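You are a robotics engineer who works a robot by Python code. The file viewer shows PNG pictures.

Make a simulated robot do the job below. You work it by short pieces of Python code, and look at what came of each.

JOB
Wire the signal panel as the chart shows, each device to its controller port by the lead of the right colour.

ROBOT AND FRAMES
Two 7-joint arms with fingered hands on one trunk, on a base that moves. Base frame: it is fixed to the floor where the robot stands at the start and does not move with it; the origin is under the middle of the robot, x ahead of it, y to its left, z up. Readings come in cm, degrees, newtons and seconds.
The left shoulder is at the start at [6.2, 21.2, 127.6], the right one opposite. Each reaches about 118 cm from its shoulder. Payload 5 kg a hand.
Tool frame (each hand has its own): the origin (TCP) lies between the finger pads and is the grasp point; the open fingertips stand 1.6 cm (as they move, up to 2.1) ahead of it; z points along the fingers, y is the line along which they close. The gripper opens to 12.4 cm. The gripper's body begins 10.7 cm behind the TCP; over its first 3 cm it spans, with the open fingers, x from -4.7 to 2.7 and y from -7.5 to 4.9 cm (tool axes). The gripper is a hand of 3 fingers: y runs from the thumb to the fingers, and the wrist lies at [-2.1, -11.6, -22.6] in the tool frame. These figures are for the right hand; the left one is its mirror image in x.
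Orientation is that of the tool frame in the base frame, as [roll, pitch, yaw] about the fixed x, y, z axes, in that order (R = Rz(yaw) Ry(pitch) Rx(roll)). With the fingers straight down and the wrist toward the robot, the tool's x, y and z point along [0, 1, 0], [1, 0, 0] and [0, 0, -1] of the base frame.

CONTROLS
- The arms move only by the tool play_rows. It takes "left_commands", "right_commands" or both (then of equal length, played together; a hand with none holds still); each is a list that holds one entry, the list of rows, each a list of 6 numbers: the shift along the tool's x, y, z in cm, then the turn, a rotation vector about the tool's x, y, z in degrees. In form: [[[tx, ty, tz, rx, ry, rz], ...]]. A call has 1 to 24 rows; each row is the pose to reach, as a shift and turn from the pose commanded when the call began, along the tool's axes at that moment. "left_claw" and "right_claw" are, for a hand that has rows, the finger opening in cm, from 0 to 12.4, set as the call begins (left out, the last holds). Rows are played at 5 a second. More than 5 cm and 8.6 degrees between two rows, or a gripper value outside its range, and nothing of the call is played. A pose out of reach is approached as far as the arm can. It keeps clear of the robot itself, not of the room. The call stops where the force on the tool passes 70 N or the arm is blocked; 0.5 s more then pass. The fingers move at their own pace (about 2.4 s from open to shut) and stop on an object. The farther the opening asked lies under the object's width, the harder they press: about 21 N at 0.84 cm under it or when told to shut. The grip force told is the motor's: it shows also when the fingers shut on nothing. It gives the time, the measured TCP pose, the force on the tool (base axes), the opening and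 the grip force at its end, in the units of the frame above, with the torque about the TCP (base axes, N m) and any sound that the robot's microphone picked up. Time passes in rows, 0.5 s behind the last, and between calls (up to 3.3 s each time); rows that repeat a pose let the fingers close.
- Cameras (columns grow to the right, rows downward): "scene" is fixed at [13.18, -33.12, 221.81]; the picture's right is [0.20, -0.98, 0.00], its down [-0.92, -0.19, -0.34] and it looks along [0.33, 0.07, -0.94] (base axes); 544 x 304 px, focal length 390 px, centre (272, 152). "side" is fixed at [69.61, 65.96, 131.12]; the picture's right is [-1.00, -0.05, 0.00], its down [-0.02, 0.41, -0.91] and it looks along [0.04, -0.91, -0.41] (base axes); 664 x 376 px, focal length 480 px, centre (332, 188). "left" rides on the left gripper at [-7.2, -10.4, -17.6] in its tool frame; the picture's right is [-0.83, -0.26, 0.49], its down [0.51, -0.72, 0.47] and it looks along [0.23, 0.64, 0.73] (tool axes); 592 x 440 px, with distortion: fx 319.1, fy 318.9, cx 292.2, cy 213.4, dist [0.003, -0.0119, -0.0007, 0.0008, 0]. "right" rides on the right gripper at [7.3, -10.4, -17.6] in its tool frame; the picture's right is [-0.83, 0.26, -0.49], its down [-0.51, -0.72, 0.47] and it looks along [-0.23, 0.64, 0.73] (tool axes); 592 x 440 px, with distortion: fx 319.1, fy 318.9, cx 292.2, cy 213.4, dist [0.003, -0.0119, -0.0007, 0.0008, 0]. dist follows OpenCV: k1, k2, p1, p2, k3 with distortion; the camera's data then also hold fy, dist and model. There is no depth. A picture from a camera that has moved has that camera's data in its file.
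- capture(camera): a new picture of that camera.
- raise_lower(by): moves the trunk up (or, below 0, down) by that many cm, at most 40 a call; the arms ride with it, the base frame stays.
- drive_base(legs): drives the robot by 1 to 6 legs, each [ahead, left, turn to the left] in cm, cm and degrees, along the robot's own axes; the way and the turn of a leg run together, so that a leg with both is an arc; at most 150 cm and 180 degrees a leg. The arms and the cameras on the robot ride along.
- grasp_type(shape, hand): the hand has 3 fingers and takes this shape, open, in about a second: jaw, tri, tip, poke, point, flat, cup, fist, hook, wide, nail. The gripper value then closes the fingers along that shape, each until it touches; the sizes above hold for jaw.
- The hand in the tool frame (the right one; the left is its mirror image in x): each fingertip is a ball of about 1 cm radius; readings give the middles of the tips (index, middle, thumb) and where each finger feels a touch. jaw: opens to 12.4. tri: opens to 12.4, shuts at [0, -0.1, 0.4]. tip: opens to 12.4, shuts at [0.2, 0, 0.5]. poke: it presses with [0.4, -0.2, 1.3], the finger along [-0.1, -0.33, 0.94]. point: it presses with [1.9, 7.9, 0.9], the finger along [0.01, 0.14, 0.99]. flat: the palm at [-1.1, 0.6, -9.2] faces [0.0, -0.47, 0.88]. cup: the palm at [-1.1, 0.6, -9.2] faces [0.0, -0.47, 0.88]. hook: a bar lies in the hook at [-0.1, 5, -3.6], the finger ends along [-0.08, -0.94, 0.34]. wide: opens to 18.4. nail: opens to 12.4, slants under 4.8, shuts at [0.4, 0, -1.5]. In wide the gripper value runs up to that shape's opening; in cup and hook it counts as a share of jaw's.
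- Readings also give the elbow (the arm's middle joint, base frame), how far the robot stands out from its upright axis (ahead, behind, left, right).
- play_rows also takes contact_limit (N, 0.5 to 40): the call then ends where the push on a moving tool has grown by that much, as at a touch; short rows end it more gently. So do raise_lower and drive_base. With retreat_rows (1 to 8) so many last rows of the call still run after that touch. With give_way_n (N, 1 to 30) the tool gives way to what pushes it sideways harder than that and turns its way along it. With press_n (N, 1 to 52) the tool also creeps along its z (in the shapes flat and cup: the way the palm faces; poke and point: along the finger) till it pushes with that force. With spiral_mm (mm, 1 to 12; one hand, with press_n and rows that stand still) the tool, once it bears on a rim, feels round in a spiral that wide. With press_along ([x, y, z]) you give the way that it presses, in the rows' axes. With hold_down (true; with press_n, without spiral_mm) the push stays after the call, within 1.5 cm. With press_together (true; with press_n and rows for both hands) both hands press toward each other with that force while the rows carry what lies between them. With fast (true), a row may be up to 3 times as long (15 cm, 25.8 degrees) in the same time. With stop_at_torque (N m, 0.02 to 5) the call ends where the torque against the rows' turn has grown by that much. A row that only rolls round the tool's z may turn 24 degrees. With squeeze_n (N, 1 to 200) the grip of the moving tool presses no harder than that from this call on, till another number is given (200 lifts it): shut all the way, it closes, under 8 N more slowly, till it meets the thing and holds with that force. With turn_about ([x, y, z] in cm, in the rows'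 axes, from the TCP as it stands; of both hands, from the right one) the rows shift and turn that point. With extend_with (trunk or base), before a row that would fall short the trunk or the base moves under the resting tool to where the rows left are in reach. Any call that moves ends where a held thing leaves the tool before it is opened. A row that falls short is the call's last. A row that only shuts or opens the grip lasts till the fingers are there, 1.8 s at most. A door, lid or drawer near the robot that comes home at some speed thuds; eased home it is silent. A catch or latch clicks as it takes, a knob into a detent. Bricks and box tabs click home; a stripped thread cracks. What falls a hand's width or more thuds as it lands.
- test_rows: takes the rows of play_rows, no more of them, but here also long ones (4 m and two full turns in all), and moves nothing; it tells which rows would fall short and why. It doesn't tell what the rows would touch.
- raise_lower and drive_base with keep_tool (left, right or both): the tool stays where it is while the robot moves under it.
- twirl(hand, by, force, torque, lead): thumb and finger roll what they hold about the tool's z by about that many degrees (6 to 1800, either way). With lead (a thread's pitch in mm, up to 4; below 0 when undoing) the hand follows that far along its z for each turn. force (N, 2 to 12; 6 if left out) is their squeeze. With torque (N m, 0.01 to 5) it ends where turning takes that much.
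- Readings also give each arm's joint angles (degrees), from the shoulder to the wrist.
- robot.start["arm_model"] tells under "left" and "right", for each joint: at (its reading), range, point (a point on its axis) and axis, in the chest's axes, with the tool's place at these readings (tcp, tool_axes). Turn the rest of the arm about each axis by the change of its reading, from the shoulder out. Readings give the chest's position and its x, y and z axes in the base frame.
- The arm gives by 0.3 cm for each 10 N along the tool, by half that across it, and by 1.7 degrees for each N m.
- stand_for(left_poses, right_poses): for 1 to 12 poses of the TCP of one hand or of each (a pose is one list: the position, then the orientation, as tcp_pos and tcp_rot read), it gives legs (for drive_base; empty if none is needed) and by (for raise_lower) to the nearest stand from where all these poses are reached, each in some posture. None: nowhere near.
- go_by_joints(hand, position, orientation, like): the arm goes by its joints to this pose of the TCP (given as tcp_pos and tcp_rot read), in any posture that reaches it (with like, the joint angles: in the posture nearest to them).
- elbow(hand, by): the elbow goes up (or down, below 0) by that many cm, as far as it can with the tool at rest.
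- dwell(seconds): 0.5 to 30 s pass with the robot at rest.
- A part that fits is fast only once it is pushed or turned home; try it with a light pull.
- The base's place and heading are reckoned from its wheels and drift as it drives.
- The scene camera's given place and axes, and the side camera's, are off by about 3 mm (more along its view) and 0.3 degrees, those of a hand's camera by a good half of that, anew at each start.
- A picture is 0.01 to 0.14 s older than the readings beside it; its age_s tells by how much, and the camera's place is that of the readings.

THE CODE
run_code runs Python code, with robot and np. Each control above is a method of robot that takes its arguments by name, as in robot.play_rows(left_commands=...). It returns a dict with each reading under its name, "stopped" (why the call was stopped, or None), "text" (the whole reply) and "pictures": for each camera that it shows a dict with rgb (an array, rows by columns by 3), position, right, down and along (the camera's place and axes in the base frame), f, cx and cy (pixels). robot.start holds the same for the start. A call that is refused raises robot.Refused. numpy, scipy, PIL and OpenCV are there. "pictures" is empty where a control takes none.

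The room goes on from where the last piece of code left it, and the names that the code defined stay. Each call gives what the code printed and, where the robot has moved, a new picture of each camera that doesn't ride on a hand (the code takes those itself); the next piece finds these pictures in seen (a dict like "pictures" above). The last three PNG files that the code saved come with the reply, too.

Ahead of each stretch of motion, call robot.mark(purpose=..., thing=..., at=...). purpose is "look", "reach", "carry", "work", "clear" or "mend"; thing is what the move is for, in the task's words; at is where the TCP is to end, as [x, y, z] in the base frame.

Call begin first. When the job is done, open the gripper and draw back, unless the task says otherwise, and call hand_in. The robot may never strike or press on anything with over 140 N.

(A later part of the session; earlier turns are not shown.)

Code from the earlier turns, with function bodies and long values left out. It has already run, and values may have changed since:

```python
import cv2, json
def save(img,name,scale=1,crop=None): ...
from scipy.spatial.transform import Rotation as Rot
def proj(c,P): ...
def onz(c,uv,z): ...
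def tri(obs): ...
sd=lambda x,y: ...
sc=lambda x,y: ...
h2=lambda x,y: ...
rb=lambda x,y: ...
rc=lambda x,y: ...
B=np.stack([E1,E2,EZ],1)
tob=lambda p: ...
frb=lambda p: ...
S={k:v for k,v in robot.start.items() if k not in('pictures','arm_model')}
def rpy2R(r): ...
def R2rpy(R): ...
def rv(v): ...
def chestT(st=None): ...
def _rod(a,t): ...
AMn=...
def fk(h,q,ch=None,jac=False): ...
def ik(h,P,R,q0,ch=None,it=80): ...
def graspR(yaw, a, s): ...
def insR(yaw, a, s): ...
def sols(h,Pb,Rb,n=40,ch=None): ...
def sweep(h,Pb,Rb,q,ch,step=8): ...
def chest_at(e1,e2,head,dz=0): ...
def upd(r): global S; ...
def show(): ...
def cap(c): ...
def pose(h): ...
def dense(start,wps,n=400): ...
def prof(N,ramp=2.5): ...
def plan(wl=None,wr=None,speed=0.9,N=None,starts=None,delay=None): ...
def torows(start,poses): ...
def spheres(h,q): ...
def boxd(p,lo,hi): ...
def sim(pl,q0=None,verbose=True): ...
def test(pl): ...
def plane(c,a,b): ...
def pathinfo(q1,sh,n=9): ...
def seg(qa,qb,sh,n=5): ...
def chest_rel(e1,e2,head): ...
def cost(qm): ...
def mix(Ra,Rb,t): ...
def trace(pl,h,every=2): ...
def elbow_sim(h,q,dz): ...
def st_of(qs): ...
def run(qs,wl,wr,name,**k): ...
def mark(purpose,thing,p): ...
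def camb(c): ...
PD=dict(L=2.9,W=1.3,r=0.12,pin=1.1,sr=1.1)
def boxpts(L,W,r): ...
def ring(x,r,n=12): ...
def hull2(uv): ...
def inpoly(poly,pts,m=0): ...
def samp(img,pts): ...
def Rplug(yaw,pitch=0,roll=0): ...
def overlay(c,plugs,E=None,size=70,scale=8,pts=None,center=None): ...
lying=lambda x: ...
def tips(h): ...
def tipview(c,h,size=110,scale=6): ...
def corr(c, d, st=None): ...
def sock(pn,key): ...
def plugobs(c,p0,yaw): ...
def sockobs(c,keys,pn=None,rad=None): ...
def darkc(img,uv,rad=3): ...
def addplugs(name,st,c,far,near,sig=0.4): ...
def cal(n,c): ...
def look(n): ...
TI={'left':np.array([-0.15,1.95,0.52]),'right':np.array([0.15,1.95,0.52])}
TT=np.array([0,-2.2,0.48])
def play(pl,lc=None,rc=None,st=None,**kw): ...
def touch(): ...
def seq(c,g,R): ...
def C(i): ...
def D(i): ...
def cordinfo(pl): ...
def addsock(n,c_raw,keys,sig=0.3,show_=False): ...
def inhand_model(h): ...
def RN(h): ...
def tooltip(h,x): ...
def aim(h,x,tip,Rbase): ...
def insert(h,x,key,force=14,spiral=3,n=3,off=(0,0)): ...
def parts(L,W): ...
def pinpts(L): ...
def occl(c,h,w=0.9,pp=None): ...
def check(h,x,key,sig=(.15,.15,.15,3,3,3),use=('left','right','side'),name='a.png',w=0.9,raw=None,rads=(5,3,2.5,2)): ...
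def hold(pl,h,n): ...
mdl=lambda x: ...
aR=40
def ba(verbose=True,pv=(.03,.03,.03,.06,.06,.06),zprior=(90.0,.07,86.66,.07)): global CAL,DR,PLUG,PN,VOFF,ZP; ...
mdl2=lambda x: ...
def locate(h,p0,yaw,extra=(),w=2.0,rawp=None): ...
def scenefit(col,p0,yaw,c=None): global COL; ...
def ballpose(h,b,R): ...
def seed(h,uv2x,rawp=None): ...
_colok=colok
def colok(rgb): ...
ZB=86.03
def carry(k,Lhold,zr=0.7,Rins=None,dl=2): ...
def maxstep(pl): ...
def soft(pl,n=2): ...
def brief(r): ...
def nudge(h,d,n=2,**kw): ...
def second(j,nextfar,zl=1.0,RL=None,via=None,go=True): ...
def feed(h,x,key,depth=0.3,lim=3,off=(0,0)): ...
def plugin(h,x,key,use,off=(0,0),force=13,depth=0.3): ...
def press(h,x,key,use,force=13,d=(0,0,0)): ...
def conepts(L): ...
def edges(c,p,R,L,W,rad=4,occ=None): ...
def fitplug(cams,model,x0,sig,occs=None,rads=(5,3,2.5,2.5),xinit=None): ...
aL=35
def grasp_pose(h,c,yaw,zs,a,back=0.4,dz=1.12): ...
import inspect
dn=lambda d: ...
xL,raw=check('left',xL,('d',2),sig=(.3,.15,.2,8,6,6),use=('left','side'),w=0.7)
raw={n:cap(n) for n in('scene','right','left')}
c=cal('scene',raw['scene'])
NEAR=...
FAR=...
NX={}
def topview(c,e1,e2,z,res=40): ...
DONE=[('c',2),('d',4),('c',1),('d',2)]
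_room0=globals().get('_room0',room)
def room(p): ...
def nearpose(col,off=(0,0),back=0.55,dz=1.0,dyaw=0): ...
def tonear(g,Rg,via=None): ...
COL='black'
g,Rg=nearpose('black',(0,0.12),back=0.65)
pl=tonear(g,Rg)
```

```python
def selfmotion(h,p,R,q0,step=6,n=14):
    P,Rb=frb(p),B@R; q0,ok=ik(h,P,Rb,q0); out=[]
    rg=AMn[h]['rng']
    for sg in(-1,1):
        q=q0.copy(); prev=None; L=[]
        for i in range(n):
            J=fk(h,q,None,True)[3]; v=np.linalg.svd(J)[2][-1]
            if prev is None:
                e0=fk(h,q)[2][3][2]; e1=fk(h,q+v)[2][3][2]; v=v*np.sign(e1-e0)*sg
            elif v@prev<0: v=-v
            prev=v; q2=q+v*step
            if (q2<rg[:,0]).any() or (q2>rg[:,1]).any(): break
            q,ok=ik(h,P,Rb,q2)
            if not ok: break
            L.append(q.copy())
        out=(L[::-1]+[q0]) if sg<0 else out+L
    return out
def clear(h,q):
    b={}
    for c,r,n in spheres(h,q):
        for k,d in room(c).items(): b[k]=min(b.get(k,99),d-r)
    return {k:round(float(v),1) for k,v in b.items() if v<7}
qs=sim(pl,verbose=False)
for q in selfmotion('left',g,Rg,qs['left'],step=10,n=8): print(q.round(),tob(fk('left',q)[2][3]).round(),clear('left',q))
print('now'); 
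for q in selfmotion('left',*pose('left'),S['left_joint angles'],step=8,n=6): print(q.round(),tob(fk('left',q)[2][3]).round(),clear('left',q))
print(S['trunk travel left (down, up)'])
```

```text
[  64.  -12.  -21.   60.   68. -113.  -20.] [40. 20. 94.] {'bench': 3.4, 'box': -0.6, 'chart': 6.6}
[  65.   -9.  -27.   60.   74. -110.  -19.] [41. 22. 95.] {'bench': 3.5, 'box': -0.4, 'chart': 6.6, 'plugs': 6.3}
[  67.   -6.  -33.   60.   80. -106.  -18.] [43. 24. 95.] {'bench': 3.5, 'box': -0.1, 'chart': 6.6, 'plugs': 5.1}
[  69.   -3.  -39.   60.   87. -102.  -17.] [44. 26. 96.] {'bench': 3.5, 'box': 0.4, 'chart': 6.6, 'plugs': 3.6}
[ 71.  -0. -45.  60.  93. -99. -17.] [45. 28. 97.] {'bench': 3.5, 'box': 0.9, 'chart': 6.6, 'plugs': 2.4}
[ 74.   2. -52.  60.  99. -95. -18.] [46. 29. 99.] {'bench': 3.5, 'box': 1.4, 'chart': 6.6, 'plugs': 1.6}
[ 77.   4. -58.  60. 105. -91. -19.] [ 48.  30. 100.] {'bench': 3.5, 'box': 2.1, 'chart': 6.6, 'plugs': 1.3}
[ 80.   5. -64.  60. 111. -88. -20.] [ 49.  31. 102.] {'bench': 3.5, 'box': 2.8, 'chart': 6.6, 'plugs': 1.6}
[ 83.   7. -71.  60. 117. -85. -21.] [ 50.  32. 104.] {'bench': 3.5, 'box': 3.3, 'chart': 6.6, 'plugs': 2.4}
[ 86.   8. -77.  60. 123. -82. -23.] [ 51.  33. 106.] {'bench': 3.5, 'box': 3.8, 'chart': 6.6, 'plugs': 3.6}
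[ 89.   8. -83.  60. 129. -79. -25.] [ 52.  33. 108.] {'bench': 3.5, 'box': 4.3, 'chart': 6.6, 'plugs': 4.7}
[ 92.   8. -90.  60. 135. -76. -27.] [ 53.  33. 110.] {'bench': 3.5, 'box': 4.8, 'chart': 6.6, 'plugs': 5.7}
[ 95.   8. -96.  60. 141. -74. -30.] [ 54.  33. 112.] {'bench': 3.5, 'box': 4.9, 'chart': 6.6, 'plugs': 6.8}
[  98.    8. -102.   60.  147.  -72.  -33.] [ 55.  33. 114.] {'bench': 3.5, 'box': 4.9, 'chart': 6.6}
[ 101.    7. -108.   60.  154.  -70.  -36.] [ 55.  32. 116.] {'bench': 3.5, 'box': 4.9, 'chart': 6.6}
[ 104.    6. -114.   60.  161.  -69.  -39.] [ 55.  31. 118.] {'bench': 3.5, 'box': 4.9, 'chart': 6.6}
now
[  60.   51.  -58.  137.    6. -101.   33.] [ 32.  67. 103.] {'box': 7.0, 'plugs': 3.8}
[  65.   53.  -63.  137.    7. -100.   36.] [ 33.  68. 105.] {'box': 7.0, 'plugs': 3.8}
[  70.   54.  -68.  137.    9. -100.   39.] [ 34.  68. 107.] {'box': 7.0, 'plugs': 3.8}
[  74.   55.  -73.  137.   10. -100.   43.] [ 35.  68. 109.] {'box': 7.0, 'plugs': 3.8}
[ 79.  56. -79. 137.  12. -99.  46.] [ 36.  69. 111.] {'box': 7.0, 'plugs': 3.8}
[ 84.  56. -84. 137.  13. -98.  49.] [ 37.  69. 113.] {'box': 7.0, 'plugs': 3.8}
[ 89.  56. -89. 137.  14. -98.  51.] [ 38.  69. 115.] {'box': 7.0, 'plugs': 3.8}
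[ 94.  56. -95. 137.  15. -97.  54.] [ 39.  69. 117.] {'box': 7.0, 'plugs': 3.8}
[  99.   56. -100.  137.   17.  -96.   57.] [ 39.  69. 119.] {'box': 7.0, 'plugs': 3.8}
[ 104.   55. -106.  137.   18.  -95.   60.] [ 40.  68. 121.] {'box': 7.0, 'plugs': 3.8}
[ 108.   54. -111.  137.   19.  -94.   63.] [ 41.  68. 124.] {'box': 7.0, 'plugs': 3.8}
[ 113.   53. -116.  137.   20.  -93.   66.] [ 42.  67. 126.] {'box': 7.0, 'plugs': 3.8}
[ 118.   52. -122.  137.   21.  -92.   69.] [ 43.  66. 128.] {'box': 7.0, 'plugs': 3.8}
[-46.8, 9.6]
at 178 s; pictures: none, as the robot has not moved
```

```python
L=selfmotion('left',*pose('left'),S['left_joint angles'],step=8,n=6)
for q in L[8:13]:
    print('start elbow',tob(fk('left',q)[2][3]).round()); sim({'left':pl['left']+[(g,Rg)]},{'left':q})
```

```text
start elbow [ 39.  69. 119.]
rows 23 {('left', 'bench'): (3.5, 'hand', 22), ('left', 'box'): (3.4, 'fore', 22), ('left', 'chart'): (5.7, 'fore', 21), ('left', 'plugs'): (2.7, 'fore', 22), 'arms': (4.1, 'wrist', 'hand', 21)}
  left [ 83.   7. -72.  60. 118. -84. -21.] elbow [ 50.  32. 104.]
start elbow [ 40.  68. 121.]
rows 23 {('left', 'bench'): (3.5, 'hand', 22), ('left', 'box'): (3.7, 'fore', 22), ('left', 'chart'): (5.7, 'fore', 21), ('left', 'plugs'): (3.4, 'fore', 22), 'arms': (4.1, 'wrist', 'hand', 21)}
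  left [ 85.   7. -76.  60. 122. -82. -23.] elbow [ 51.  33. 106.]
start elbow [ 41.  68. 124.]
rows 23 {('left', 'bench'): (3.5, 'hand', 22), ('left', 'box'): (4.0, 'fore', 22), ('left', 'chart'): (5.7, 'fore', 21), ('left', 'plugs'): (3.8, 'hand', 0), 'arms': (4.1, 'wrist', 'hand', 21)}
  left [ 87.   8. -80.  60. 125. -80. -24.] elbow [ 52.  33. 107.]
start elbow [ 42.  67. 126.]
rows 23 {('left', 'bench'): (3.5, 'hand', 22), ('left', 'box'): (4.3, 'fore', 22), ('left', 'chart'): (5.7, 'fore', 21), ('left', 'plugs'): (3.8, 'hand', 0), 'arms': (4.1, 'wrist', 'hand', 21)}
  left [ 89.   8. -83.  60. 128. -79. -25.] elbow [ 52.  33. 108.]
start elbow [ 43.  66. 128.]
rows 23 {('left', 'bench'): (3.5, 'hand', 22), ('left', 'box'): (4.6, 'fore', 22), ('left', 'chart'): (5.7, 'fore', 21), ('left', 'plugs'): (3.8, 'hand', 0), 'arms': (4.1, 'wrist', 'hand', 21)}
  left [ 90.   8. -86.  60. 131. -78. -26.] elbow [ 53.  33. 109.]
at 178 s; pictures: none, as the robot has not moved
```

```python
p,R=pose('left'); pre=g+Rg@[0,0,-2.6]+[0,0,0.3]; hov=pre+[1.5,1.5,7.5]; f=lambda t:p[1]+(hov[1]-p[1])*t
wl=[(p+[0,0,0.6],R),(p-R[:,2]*3.5+[0,0,1.5],R),([58,f(.3),105],mix(R,Rg,.22)),([60,f(.68),104],mix(R,Rg,.66)),(hov,Rg)]
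pl=plan(wl,None,speed=0.92,delay={'left':2}); sim(pl); print(maxstep(pl)); test(pl)
mark('reach','black lead, near plug',g)
r=play(pl,lc=1.7); show()
r=upd(robot.elbow(hand='left',by=7)); brief(r); show()
pl=soft(plan([(pre+[0.8,0.3,2.2],Rg),(pre,Rg)],None,speed=0.6)); sim({'left':pl['left']+[(g,Rg)]})
```

```text
rows 20 {('left', 'plugs'): (3.8, 'hand', 0), 'arms': (5.1, 'hand', 'hand', 19)}
  left [ 86.   6. -62.  60. 114. -92. -15.] elbow [ 52.  32. 107.]
0.9
every row is in reach
left tcp [ 62.92 -10.02  96.12] q [ 85.   6. -61.  60. 114. -93. -15.] elbow [ 51.  32. 106.] wrist [ 83.   1. 108.] F [ 0.14 -0.38  0.  ] w 1.74 g 0.0
right tcp [ 91.46 -15.34  91.28] q [ 120.   44. -125.   81.    2.   13.   28.] elbow [ 40. -43. 129.] wrist [ 76. -27. 108.] F [-0.79 -0.18 -0.7 ] w 1.89 g 0.0
['time_s: 185.7']
left tcp [ 62.91 -10.02  96.35] q [ 94.   9. -80.  60. 131. -84. -21.] elbow [ 54.  34. 112.] wrist [ 83.   1. 108.] F [-0.74 -0.59  0.  ] w 1.74 g 0.1
right tcp [ 91.47 -15.35  91.26] q [ 120.   44. -125.   81.    2.   13.   28.] elbow [ 40. -43. 129.] wrist [ 76. -27. 108.] F [-0.18 -0.38  0.  ] w 1.89 g 0.1
rows 6 {('left', 'bench'): (3.5, 'hand', 5), ('left', 'box'): (4.2, 'fore', 5), ('left', 'chart'): (5.7, 'fore', 4), ('left', 'plugs'): (4.5, 'fore', 5), 'arms': (3.9, 'wrist', 'hand', 2)}
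  left [ 89.   8. -83.  60. 128. -79. -24.] elbow [ 52.  33. 108.]
at 186 s; pictures: scene, side
```

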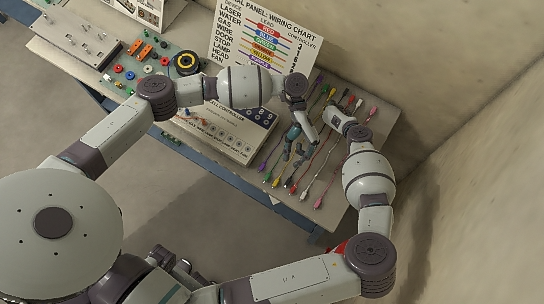

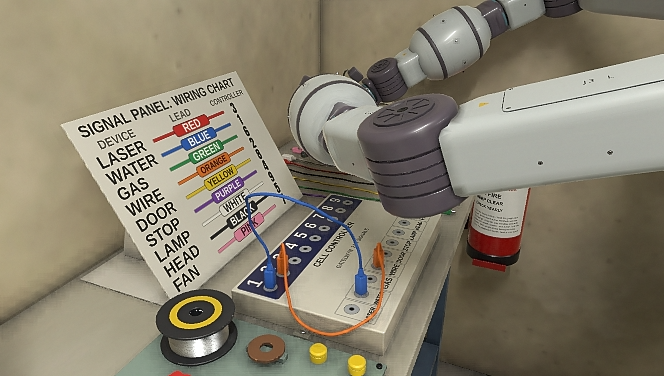

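```python
def seated(keys,cols,use=('side',),rawp=None,name='b.png'):
    global COL
    old=COL; rawp=rawp or {n:cap(n) for n in use}; cl=[cal(n,rawp[n]) for n in use]; ims=[]
    for c in cl: c['pin']=False
    for k,col in zip(keys,cols):
        COL=col; s=sock(PN,k); best=None
        m=lambda x:(s+np.array([x[0],x[1],x[2]+PD['L']/2]),Rot.from_euler('z',x[3],degrees=True).as_matrix()@np.array([[0,0,1.],[0,1,0],[-1,0,0]]),PD['L'],PD['W'])
        for y0 in(0,22,45,67):
            x,rms,E=fitplug(cl,m,[0,0,0.05,y0],[.08,.08,.4,20],rads=(3,2.5,2))
            sc=rms/ max(sum(len(e[0]) for e in E),1)
            if best is None or sc<best[0]: best=(sc,x,rms,E)
        _,x,rms,E=best; print(k,col,'gap',round(x[2],2),x[[0,1,3]],round(rms,2),[len(e[0]) for e in E])
        ims.append(cv2.resize(overlay(cl[0],[m(x)[:2]],None,54,5),(270,270)))
    COL=old; save(np.hstack(ims),name)
seated(DONE,['orange','orange','blue','blue'])
r=play(pl); show()
raw={n:cap(n) for n in('left',)}
x,im=locate('left',NX['black'],180,w=1.7); save(im,'a.png'); save(raw['left']['rgb'],'c.png',1.5)
```

```text
('c', 2) orange gap 0.2 [-0.   -0.    0.29] 0.13 [41]
('d', 4) orange gap 0.0 [-0.01 -0.   44.94] 0.06 [38]
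('c', 1) blue gap 0.08 [-0.06 -0.03 -9.69] 0.47 [20]
('d', 2) blue gap 0.12 [ 0.08  0.02 54.91] 0.15 [47]
left tcp [ 61.55 -11.82  88.89] q [ 91.   6. -83.  56. 130. -81. -26.] elbow [ 53.  32. 109.] wrist [ 81.  -1. 101.] F [-0.23  0.34 -0.3 ] w 1.74 g 0.1
right tcp [ 91.46 -15.36  91.27] q [ 120.   44. -125.   81.    2.   13.   28.] elbow [ 40. -43. 129.] wrist [ 76. -27. 108.] F [-0.39  0.49  0.1 ] w 1.89 g 0.1
left black [ 58.32 -11.77  86.68 180.18] 0.25 [64]
at 187 s; pictures: scene, side, b.png, a.png, c.png
```

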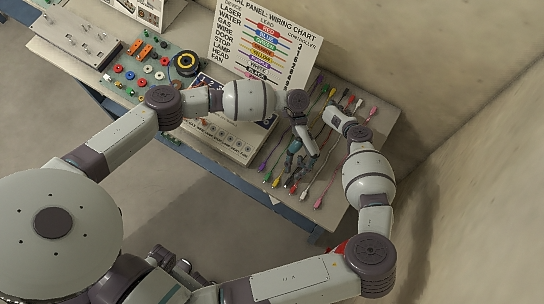

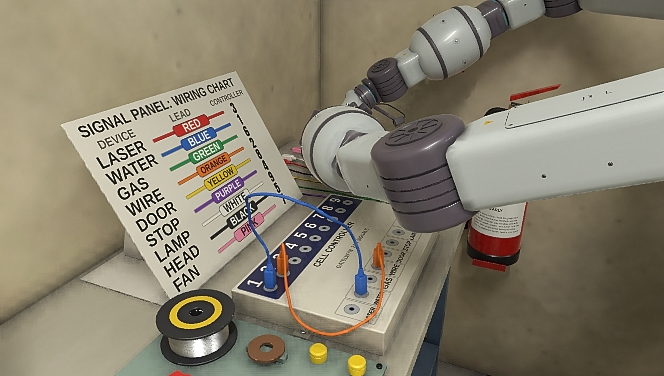

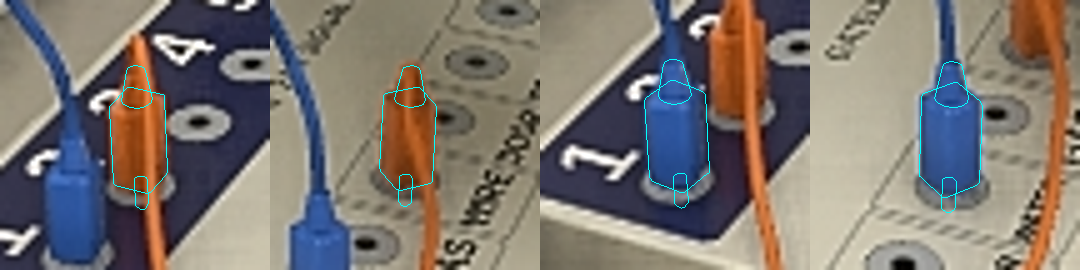

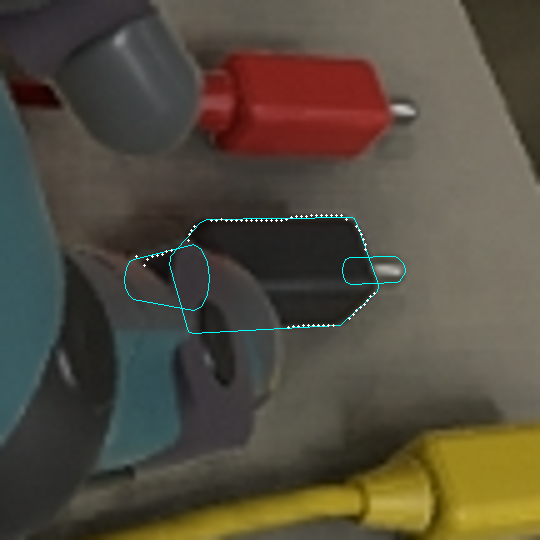

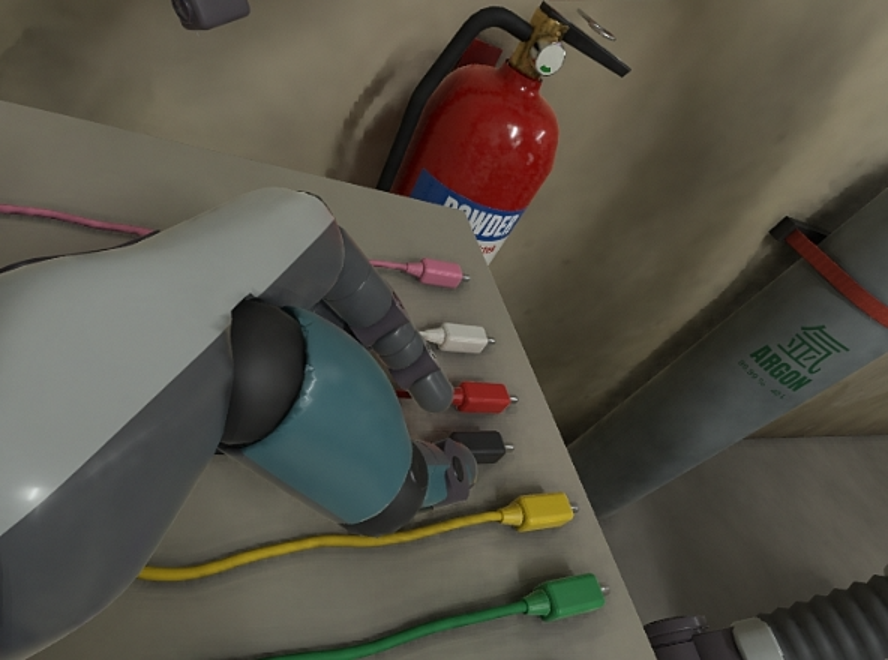

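```python
NX['black']=x; g,Rg=nearpose('black',(0,0.1),back=0.6,dz=1.0); print(g)
def land(h,g,Rg,lim=7):
    rows=[(g+Rg@[0,0,-1.3]+[0,0,0.35],Rg),(g+Rg@[0,0,-0.3]+[0,0,0.4],Rg),(g+[0,0,0.25],Rg),(g,Rg)]
    r=play({h:rows},contact_limit=lim); p,R=pose(h); print('tcp-g',p-g,'F',tob(S[h+'_wrist_force']),'tips z',tips(h)[[0,2],2]-ZB,S.get(h+'_touch')); return r
mark('reach','black lead, near plug',g)
r=land('left',g,Rg)
raw={n:cap(n) for n in('left',)}
x,im=locate('left',NX['black'],180,w=1.7); save(im,'a.png')
```

```text
[ 59.38 -11.81  87.25]
tcp-g [-0.05 -0.19  0.02] F [ 0.45 -0.37  3.9 ] tips z [1.08 1.14] [[0.41, 1.91, 1.49], None, [0.82, -2.13, 1.52]]
left black [ 58.38 -11.84  86.68 177.85] 0.21 [59]
at 189 s; pictures: scene, side, a.png
```

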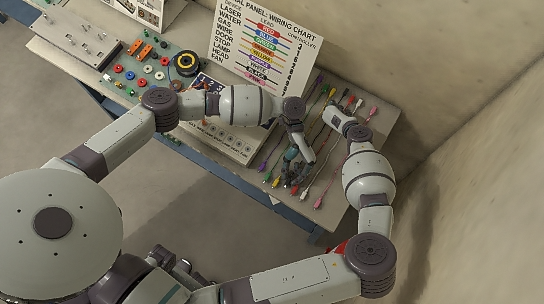

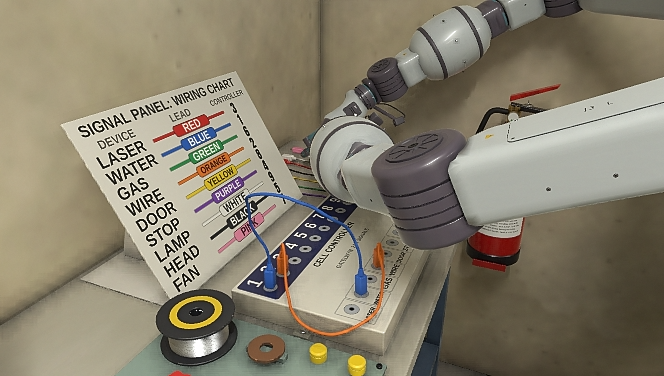

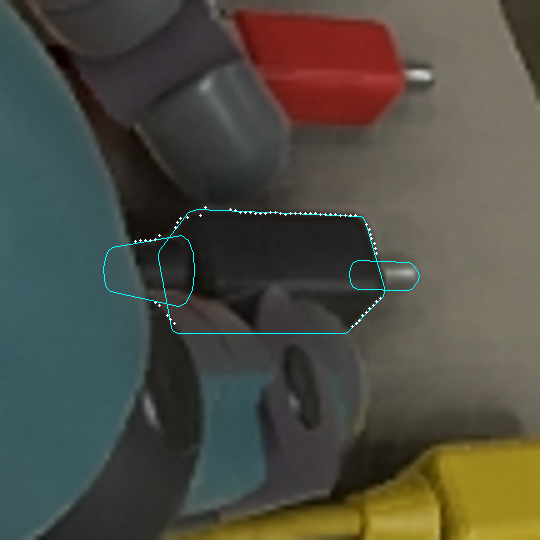

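```python
def pinch(h,sq,dz=0.05,lift=(0.3,1.0)):
    p,R=pose(h); dn=lambda d:[float(v) for v in np.r_[R.T@np.array([0,0,-d]),0,0,0]]
    kw={h+'_commands':[[dn(dz)]*4+[dn(-v) for v in lift]],h+'_claw':0.0}
    if sq: kw['squeeze_n']=sq
    S.pop(h+'_touch',None); r=upd(robot.play_rows(**kw)); brief(r); print('w',S[h+'_opening'] if h+'_opening' in S else '', 'g',S[h+'_finger_force'],'F',tob(S[h+'_wrist_force']),S[h+'_fingertips'],S.get(h+'_touch')); return r
mark('reach','black lead, near plug',g)
r=pinch('left',12); show()
xL,raw=check('left',[0.9,-0.1,-0.7,0,0,0],('d',8),sig=(.3,.2,.2,8,6,6),use=('left',),w=0.7)
```

```text
['time_s: 190.6']
w  g 5.8 F [-0.94 -0.34  0.6 ] [[-0.29, 1.32, 0.52], [1.26, -0.45, -6.91], [-0.01, -1.64, 0.43]] [[-0.3, 0.54, 0.45], None, [-0.2, -0.73, 0.48]]
left tcp [ 59.29 -11.91  88.1 ] q [ 89.   8. -83.  61. 128. -79. -23.] elbow [ 52.  33. 108.] wrist [ 79.  -1. 100.] F [-0.94 -0.34  0.6 ] w 0.86 g 5.8
right tcp [ 91.45 -15.36  91.29] q [ 120.   44. -125.   81.    2.   13.   28.] elbow [ 40. -43. 129.] wrist [ 76. -27. 108.] F [ 0.18  0.38 -0.3 ] w 1.89 g 0.0
left x [ 0.87 -0.14 -0.71  2.08  0.38 -4.52] rms 0.21 n [43] axis [-1.    0.08  0.  ] tip-sock [ -4.56 -21.78  -2.58]
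at 191 s; pictures: scene, side, a.png
```

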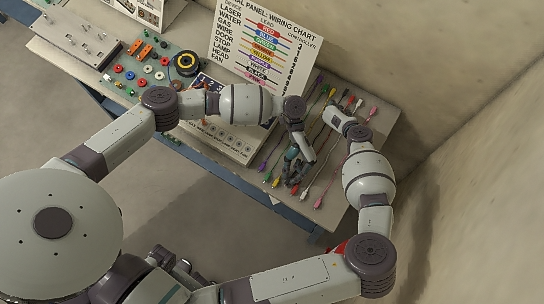

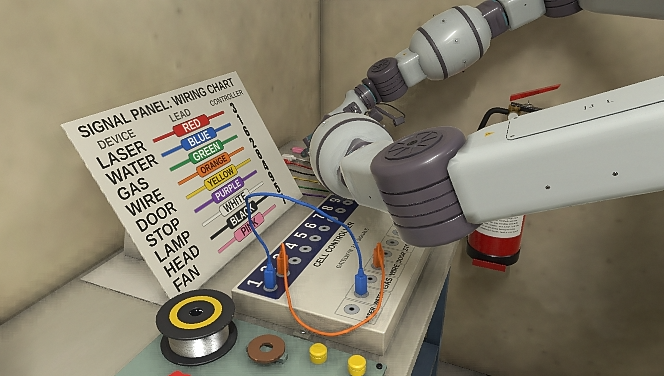

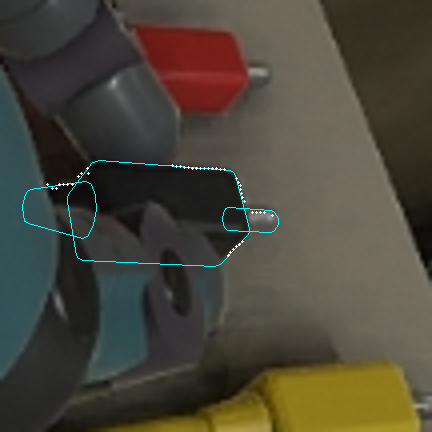

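```python
def drag(col,d=(-6.5,0,4.3),dfar=None):
    p,R=pose('left'); d=np.array(d,float); far=np.array(FAR[col])+(dfar if dfar is not None else [d[0]+0.3,0])
    gR,RgR=grasp_pose('right',far,0,ZB,aR,back=0.6,dz=1.03); pre=gR+RgR@[0,0,-3.0]+[0,0,0.9]; pr,Rr=pose('right')
    wl=[(p+[d[0]*.25,d[1]*.15,d[2]*.5],R),(p+d,R)]
    pl=soft(plan(wl,[((pr+pre)/2+[0,0,0.4],mix(Rr,RgR,.5)),(pre,RgR)],N=7)); sim(pl); print(maxstep(pl)); test(pl); return pl,far
pl,far=drag('black')
mark('carry','black lead',pl['left'][-1][0])
r=play(pl,rc=2.0); show(); touch()
raw={n:cap(n) for n in('right','scene')}
save(raw['right']['rgb'],'b.png',1.5)
x,im=locate('right',far,0); save(im,'a.png')
```

```text
rows 8 {('left', 'bench'): (4.7, 'hand', 0), ('left', 'box'): (5.4, 'fore', 0), ('left', 'plugs'): (5.2, 'fore', 0), 'arms': (5.2, 'wrist', 'hand', 0)}
  left [ 90.  14. -83.  78. 127. -72. -14.] elbow [ 53.  38. 109.]
  right [ 118.   42. -124.   81.    2.   11.   27.] elbow [ 41. -41. 128.]
0.33
every row is in reach
left tcp [ 52.84 -11.96  92.51] q [ 90.  14. -84.  78. 128. -72. -14.] elbow [ 52.  38. 109.] wrist [ 72.  -1. 104.] F [-0.3   0.53 -0.4 ] w 0.94 g 5.6
right tcp [ 91.79 -12.33  90.31] q [ 118.   42. -124.   81.    2.   11.   28.] elbow [ 42. -41. 128.] wrist [ 76. -24. 107.] F [-1.04 -0.06 -0.2 ] w 1.89 g 0.1
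   left_torque: [0.01, -0.02, 0.01]
   left_fingertips: [[-0.28, 1.44, 0.53], [1.28, -0.4, -6.92], [0.07, -1.54, 0.25]]
   left_touch: [[-0.14, 0.53, 0.45], -, [-0.12, -0.74, 0.39]]
   right_torque: [-0.02, 0.01, 0.0]
   right_fingertips: [[0.22, 1.98, 0.5], [-1.28, -0.39, -5.63], [-0.01, -2.08, 0.34]]
right black [ 94.09 -12.79  86.65  -0.64] 0.38 [75]
at 193 s; pictures: scene, side, b.png, a.png
```

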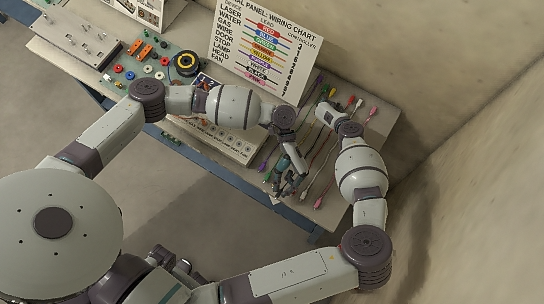

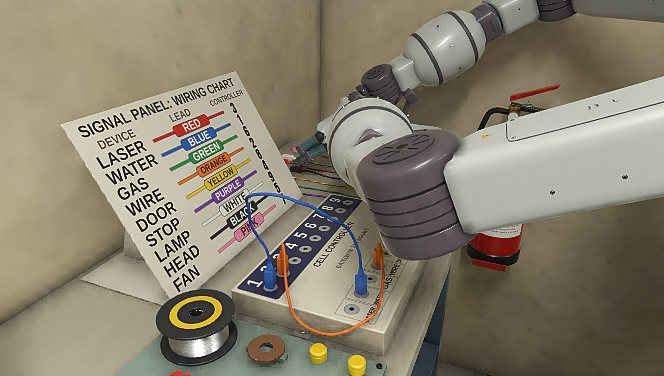

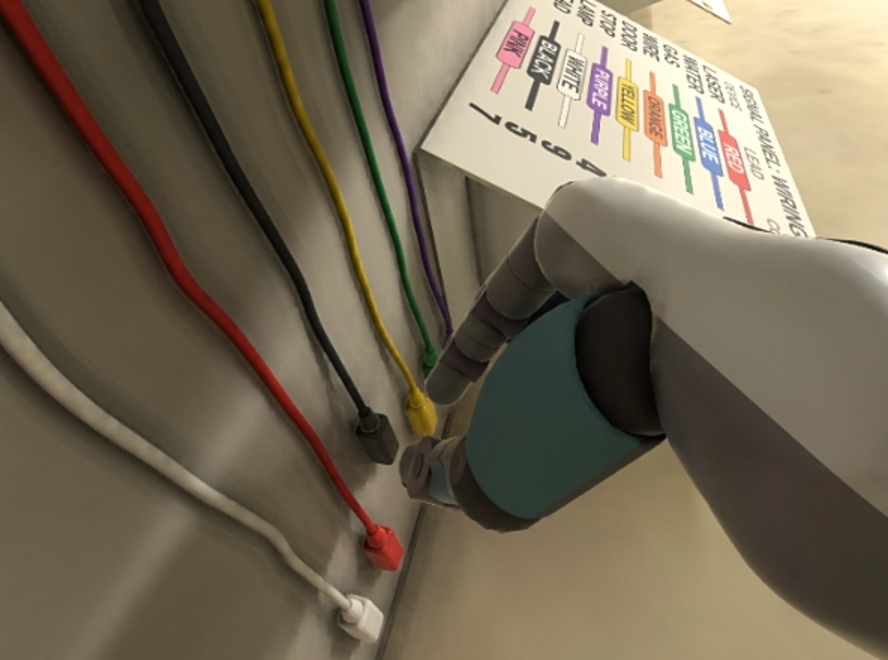

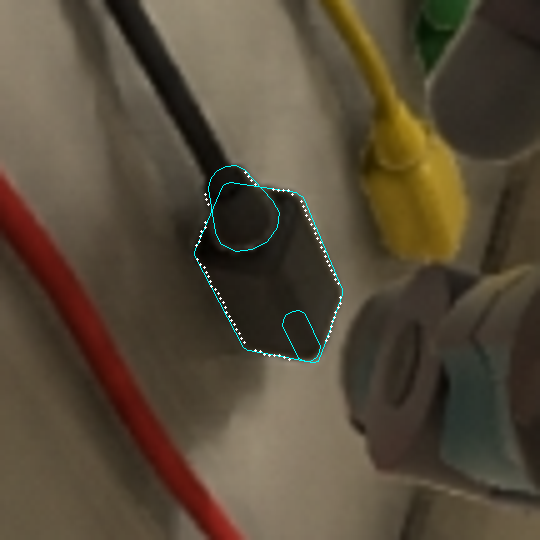

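```python
XF=x; gR,RgR=grasp_pose('right',XF,XF[3],ZB,aR,back=0.6,dz=1.03); print(gR)
def landview(h,c,g,R,w,res=45,half=6):
    im=topview(c,(g[0]-half,g[0]+half),(g[1]-half,g[1]+half),ZB+0.25,res).copy(); dy=(w-2.2)/2
    for t,r_ in((TT-[0,dy,0],1.0),(TI[h]+[0,dy,0],.9)):
        q=g+R@t; cv2.circle(im,(int((g[1]+half-q[1])*res),int((g[0]+half-q[0])*res)),int(r_*res),(0,255,255),1)
    return im
save(landview('right',cal('right',raw['right']),gR,RgR,1.8),'a.png')
```

```text
[ 93.15 -12.65  87.44]
at 193 s; pictures: a.png
```

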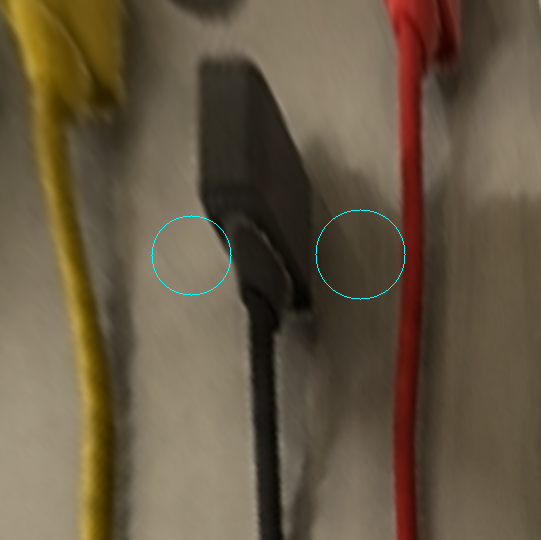

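```python
mark('reach','black lead, far plug',gR)
r=land('right',gR,RgR)
raw={n:cap(n) for n in('right',)}
x,im=locate('right',XF,XF[3],w=1.9); save(im,'a.png'); print(grasp_pose('right',x,x[3],ZB,aR,back=0.6,dz=1.03)[0]-pose('right')[0])
```

```text
tcp-g [ 0.05 -0.05  0.07] F [-0.86  0.32  3.  ] tips z [0.99 1.26] [[0.56, 2.24, 1.68], None, None]
right black [ 93.99 -12.66  86.66  -0.46] 0.53 [46]
[-0.15  0.17 -0.07]
at 194 s; pictures: scene, side, a.png
```

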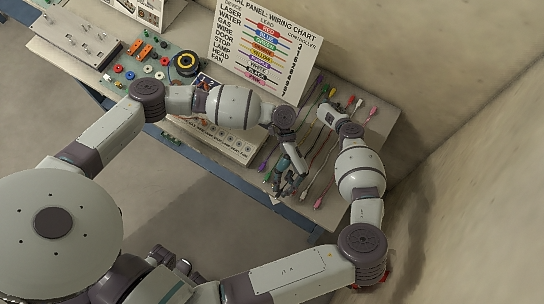

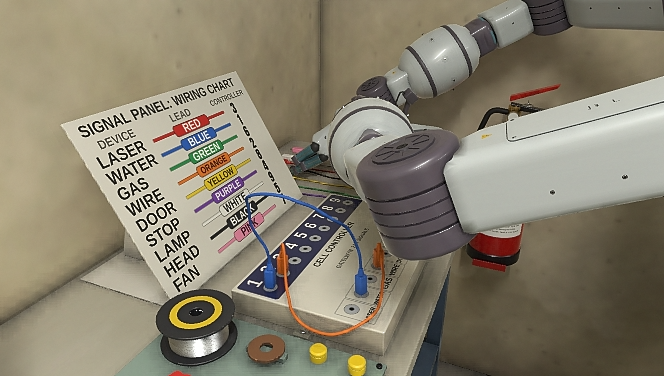

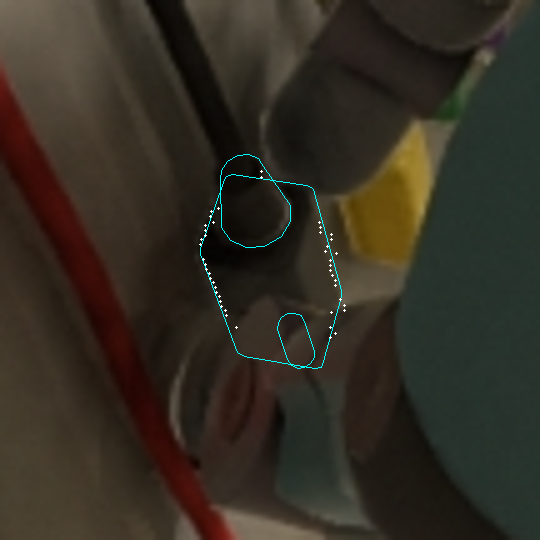

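```python
r=pinch('right',None,dz=0.08); show()
xR,raw=check('right',[0.9,0.1,-0.95,0,0,0],('c',5),sig=(.2,.15,.2,6,5,5),use=('right',),w=0.8)
```

```text
['time_s: 196.7']
w  g 9.0 F [ 0.22 -0.03  0.1 ] [[0.3, 1.37, 0.42], [-1.34, -0.27, -7.14], [0.02, -1.52, 0.4]] [[0.32, 0.64, 0.53], None, [0.11, -0.66, 0.39]]
left tcp [ 52.8  -11.94  92.56] q [ 90.  14. -84.  78. 128. -72. -14.] elbow [ 52.  38. 109.] wrist [ 72.  -1. 104.] F [ 0.01 -0.32 -0.3 ] w 1.11 g 5.7
right tcp [ 93.1  -12.69  88.5 ] q [ 114.   41. -121.   77.    2.   12.   26.] elbow [ 42. -41. 126.] wrist [ 77. -24. 105.] F [ 0.22 -0.03  0.1 ] w 0.74 g 9.0
right x [ 0.91  0.09 -0.99 -0.81 -0.14  0.31] rms 0.1 n [28] axis [ 1.   -0.    0.01] tip-sock [ 23.27 -34.17  -2.45]
at 197 s; pictures: scene, side, a.png
```

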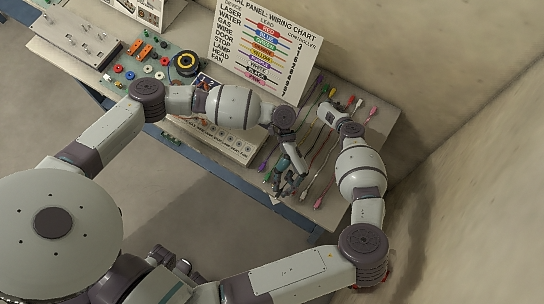

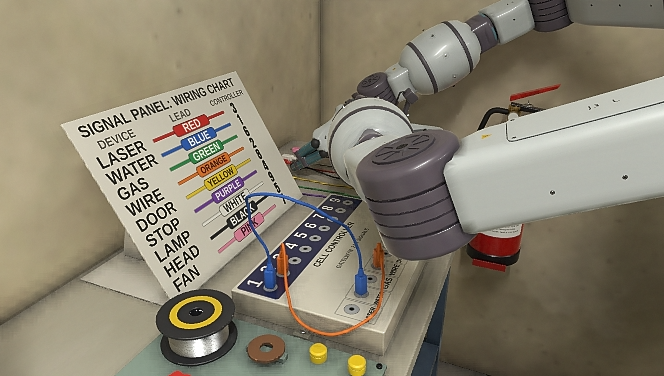

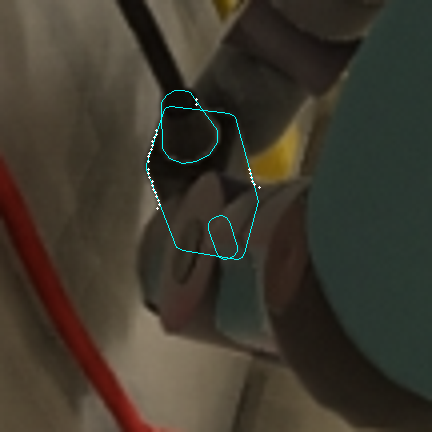

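```python
Lh=C(5)+[-9,13,19]
pl,tg=carry(5,Lh,zr=1.3); pl=soft(pl); sim(pl); print(maxstep(pl)); test(pl); cordinfo(pl); trace(pl,'left',4); trace(pl,'right',4)
```

```text
rows 22 {'arms': (2.9, 'hand', 'cam', 5)}
  left [100.  80. -73. 129.  90. -45. -50.] elbow [ 23.  79. 126.]
  right [ 112.   32. -109.  108.   33.  -34.  120.] elbow [ 46. -35. 125.]
0.88
every row is in reach
  gap,low [(33, 84), (30, 87), (26, 91), (20, 92), (18, 94), (17, 95), (18, 96), (18, 96), (19, 96), (20, 92), (22, 91)]
    0 [ 54. -12.  93.] [ 91.  14. -83.  77. 128. -73. -14.] [ 53.  38. 110.] 
    4 [ 59.  -4. 103.] [ 99.  22. -80.  83. 128. -77. -15.] [ 54.  45. 117.] 
    8 [ 63.   8. 109.] [107.  37. -77.  98. 117. -75. -20.] [ 50.  57. 123.] 
    12 [ 64.  19. 111.] [108.  54. -75. 114. 103. -67. -29.] [ 42.  68. 125.] 
    16 [ 64.  31. 110.] [102.  75. -73. 128.  91. -50. -44.] [ 27.  77. 125.] 
    20 [ 64.  35. 109.] [100.  80. -73. 129.  90. -45. -50.] [ 23.  79. 126.] 
    21 [ 64.  35. 109.] [100.  80. -73. 129.  90. -45. -50.] [ 23.  79. 126.] 
    0 [ 93. -13.  90.] [ 116.   41. -123.   78.    2.   12.   27.] [ 42. -41. 127.] 
    4 [ 92.  -5. 101.] [ 134.   34. -135.   86.   15.    6.   50.] [ 44. -36. 140.] 
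    8 [ 84.   1. 104.] [ 141.   34. -137.   99.   32.   -4.   68.] [ 42. -36. 144.] 
    12 [ 80.   8. 105.] [ 139.   34. -131.  103.   46.  -14.   83.] [ 43. -36. 143.] 
    16 [ 76.  16. 104.] [ 127.   35. -115.  108.   47.  -29.  107.] [ 45. -36. 135.] 
    20 [73. 21. 95.] [ 113.   32. -110.  108.   33.  -34.  120.] [ 46. -35. 126.] 
    21 [73. 21. 95.] [ 112.   32. -110.  108.   33.  -34.  120.] [ 46. -35. 125.]
at 197 s; pictures: scene, side
```

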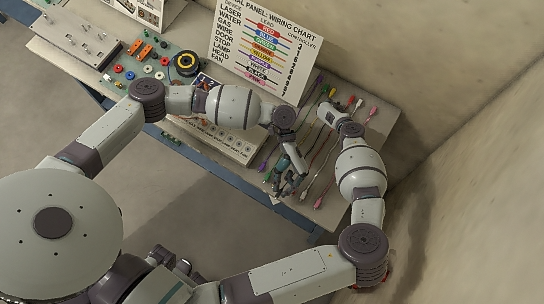

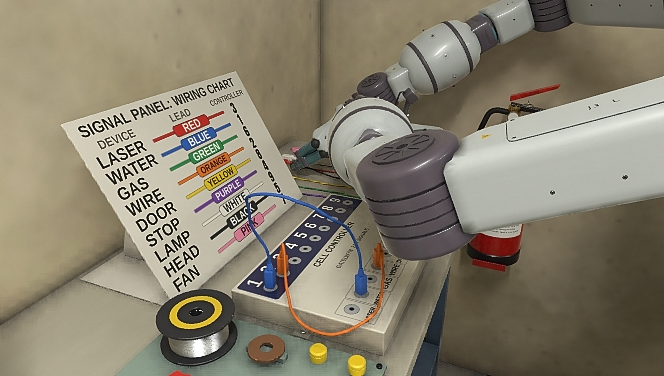

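```python
mark('carry','black lead to port 5',tg[0])
r=play(pl); show(); touch()
xR,raw=check('right',xR,('c',5),sig=(.2,.15,.2,6,5,5),use=('right','left','side'),w=0.8)
```

```text
left tcp [ 64.19  34.62 108.82] q [ 99.  80. -73. 129.  90. -44. -50.] elbow [ 23.  79. 126.] wrist [ 53.  46. 129.] F [ 0.22 -1.2  -0.5 ] w 1.07 g 5.7
right tcp [73.29 20.63 94.6 ] q [ 112.   32. -109.  108.   32.  -34.  120.] elbow [ 46. -35. 125.] wrist [ 62.   4. 110.] F [-0.04  0.41  0.8 ] w 0.89 g 9.6
   left_torque: [-0.03, 0.04, 0.02]
   left_fingertips: [[-0.28, 1.44, 0.53], [1.35, -0.29, -7.05], [-0.13, -1.59, 0.34]]
   left_touch: [[-0.17, 0.63, 0.5], -, [-0.14, -0.86, 0.34]]
   right_torque: [-0.01, -0.02, 0.0]
   right_fingertips: [[0.3, 1.37, 0.42], [-1.3, -0.17, -7.16], [0.18, -1.47, 0.29]]
   right_touch: [[0.24, 0.67, 0.48], -, [0.11, -0.66, 0.38]]
right x [ 0.54  0.08 -0.8  -1.72 -0.36  0.43] rms 0.28 n [20, 31, 21] axis [ 0. -0. -1.] tip-sock [ 0.23 -0.14  1.67]
at 202 s; pictures: scene, side, a.png
```

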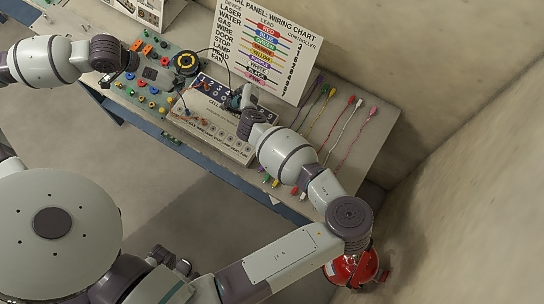

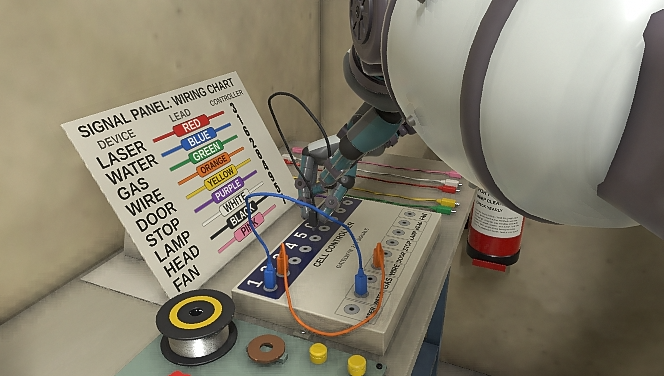

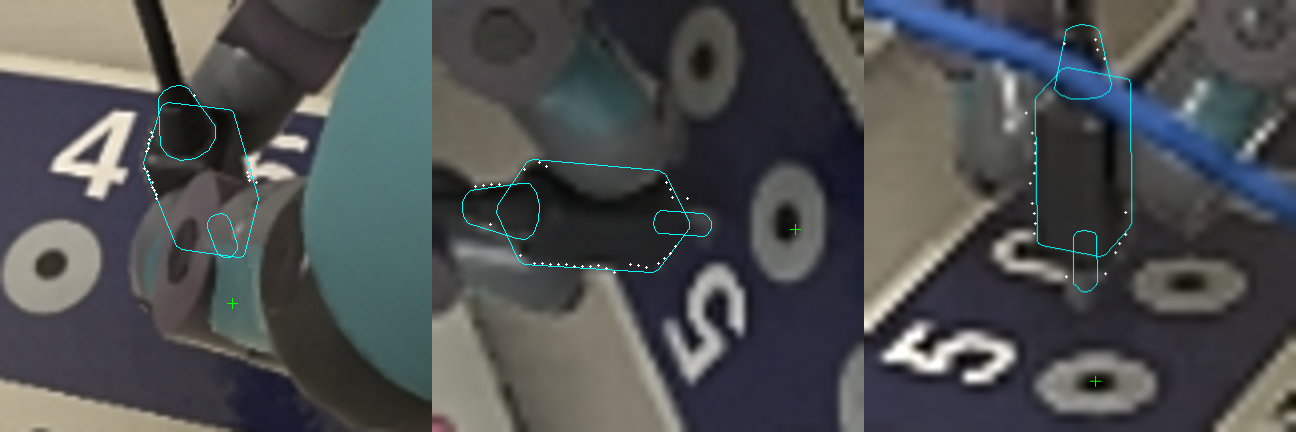

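```python
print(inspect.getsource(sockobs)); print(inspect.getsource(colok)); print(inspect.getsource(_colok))
for n in('right','left','side'):
    cc=cal(n,raw[n]); o=sockobs(cc,[(r_,i) for r_ in'cd' for i in range(1,10)],PN); print(n,{k[0]+str(k[1]):(o[k]-proj(cc,sock(PN,k))[0]).round(1).tolist() for k in o})
save(raw['left']['rgb'],'b.png',1.5); save(raw['right']['rgb'],'c.png',1.5)
```

```text
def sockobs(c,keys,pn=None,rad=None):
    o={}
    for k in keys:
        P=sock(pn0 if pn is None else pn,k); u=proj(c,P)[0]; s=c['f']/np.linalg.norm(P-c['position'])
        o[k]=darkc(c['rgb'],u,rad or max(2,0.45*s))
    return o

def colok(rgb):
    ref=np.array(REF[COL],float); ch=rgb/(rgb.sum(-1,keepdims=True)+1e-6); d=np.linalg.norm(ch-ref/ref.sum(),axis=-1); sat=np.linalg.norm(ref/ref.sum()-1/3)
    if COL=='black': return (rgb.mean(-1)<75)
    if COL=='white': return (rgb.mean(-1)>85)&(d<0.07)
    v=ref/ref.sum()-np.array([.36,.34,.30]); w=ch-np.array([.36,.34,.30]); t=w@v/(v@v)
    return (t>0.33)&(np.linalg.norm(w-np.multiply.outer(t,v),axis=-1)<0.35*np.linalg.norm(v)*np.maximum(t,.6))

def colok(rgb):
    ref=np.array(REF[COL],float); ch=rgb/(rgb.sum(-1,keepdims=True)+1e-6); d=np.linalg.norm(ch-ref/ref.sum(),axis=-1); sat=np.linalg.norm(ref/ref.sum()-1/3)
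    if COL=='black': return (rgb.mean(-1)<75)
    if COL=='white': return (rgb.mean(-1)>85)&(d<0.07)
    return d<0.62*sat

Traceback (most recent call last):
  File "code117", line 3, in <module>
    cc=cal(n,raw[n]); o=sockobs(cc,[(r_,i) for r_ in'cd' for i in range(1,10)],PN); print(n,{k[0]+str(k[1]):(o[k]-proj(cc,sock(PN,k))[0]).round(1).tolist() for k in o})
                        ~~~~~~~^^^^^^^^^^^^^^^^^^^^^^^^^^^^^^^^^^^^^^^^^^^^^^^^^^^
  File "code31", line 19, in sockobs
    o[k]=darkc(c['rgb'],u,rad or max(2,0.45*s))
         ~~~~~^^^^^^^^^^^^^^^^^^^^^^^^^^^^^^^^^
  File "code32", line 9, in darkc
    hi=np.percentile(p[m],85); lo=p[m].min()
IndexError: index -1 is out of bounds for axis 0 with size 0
at 202 s; pictures: none, as the robot has not moved
```

```python
def sockmatch(c,k,res=20,srch=0.55):
    s=sock(PN,k); u=proj(c,s)[0]; h,w=c['rgb'].shape[:2]
    if not(8<u[0]<w-8 and 8<u[1]<h-8) or (s-c['position'])@c['along']<5: return None
    H=0.95; n=int((H+srch)*res); a=np.arange(-n,n+1)/res; A,Bq=np.meshgrid(a,a,indexing='ij')
    uv=proj(c,s+np.stack([A.ravel(),Bq.ravel(),0*A.ravel()],1)); im=samp(c['rgb'],uv).mean(-1).reshape(A.shape).astype(np.float32)
    m=int(H*res); b=np.arange(-m,m+1)/res; rr=np.hypot(*np.meshgrid(b,b,indexing='ij'))
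    T=cv2.GaussianBlur((rr>0.33).astype(np.float32),(0,0),0.09*res); M=(rr<0.88).astype(np.float32)
    cc=cv2.matchTemplate(im,T,cv2.TM_CCOEFF_NORMED,mask=M); cc[~np.isfinite(cc)]=-1; i,j=np.unravel_index(cc.argmax(),cc.shape)
    if i in(0,len(cc)-1) or j in(0,len(cc)-1): return None
    sub=lambda l,m_,r:0.5*(l-r)/(l-2*m_+r)
    d=np.array([i+sub(*cc[i-1:i+2,j]),j+sub(*cc[i,j-1:j+2])])/res-(n-m)/res
    return d,float(cc[i,j])
def anchor(c,key,n='',verbose=True):
    ds=[];ws=[];s0=sock(PN,key)
    for k in[(r_,i) for r_ in'cd' for i in range(1,10)]:
        dist=np.linalg.norm(sock(PN,k)-s0)
        if k in DONE or dist>14: continue
        m=sockmatch(c,k)
        if m and m[1]>0.86: ds.append(m[0]); ws.append(1/(1+(dist/5)**2))
    if not ds:
        if verbose: print('  ',n,'no socket seen')
        return c
    ds=np.array(ds); ws=np.array(ws); med=np.median(ds,0); ws=ws*(np.linalg.norm(ds-med,axis=1)<0.15)+1e-6; d=ws@ds/ws.sum()
    if verbose: print('  ',n,'anchor',d,'n',len(ds),'sd',ds.std(0))
    o=dict(c); o['position']=np.asarray(c['position'])-[d[0],d[1],0]; o['shift']=d; return o
def check(h,x,key,sig=(.15,.15,.15,3,3,3),use=('left','right','side'),name='a.png',w=0.8,raw=None,rads=(5,3,2.5,2),anch=True):
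    raw=raw or {n:cap(n) for n in use}; cl=[cal(n,raw[n]) for n in use]; m0=inhand_model(h)
    sh=np.zeros(3)
    if anch:
        cl=[anchor(c,key,n) for c,n in zip(cl,use)]
        if h in use: sh[:2]=-cl[use.index(h)].get('shift',np.zeros(2))
    def m(x):
        p,R,L,W=m0(x); return p+sh,R,L,W
    oc={i:occl(dict(c,position=np.asarray(c['position'])-sh),h,w,m0(x)[0]) for i,c in enumerate(cl)}
    x,rms,E=fitplug(cl,m,x,sig,oc,rads=rads); SH[h]=sh
    p,R=m(x)[:2]; tip=p+R[:,0]*(PD['L']/2+PD['pin']); print(h,'x',x,'rms',round(rms,2),'n',[len(e[0]) for e in E],'axis',R[:,0],'tip-sock',tip-sock(PN,key))
    ims=[]
    for c,e in zip(cl,E):
        d=np.linalg.norm(p-c['position'])/c['f']; k=int(np.clip(round(432/(7/d)),4,12)); im=overlay(c,[(p,R)],e,432//k,k,pts=[sock(PN,key)],center=(p+tip)/2); ims.append(cv2.resize(im,(432,432)))
    save(np.hstack(ims),name); return x,raw
SH={'left':np.zeros(3),'right':np.zeros(3)}
xR2,_=check('right',[0.9,0.1,-0.95,0,0,0],('c',5),sig=(.2,.15,.2,6,5,5),use=('right','left','side'),raw=raw)
```

```text
right anchor [0.08 0.05] n 4 sd [0.03 0.  ]
   left anchor [ 0.1  -0.23] n 7 sd [0.02 0.02]
   side anchor [-0.06  0.06] n 6 sd [0.01 0.01]
right x [ 0.75  0.22 -0.9   0.68  0.08  0.44] rms 0.26 n [23, 34, 27] axis [ 0.01  0.   -1.  ] tip-sock [ 0.29 -0.07  1.46]
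at 202 s; pictures: a.png
```

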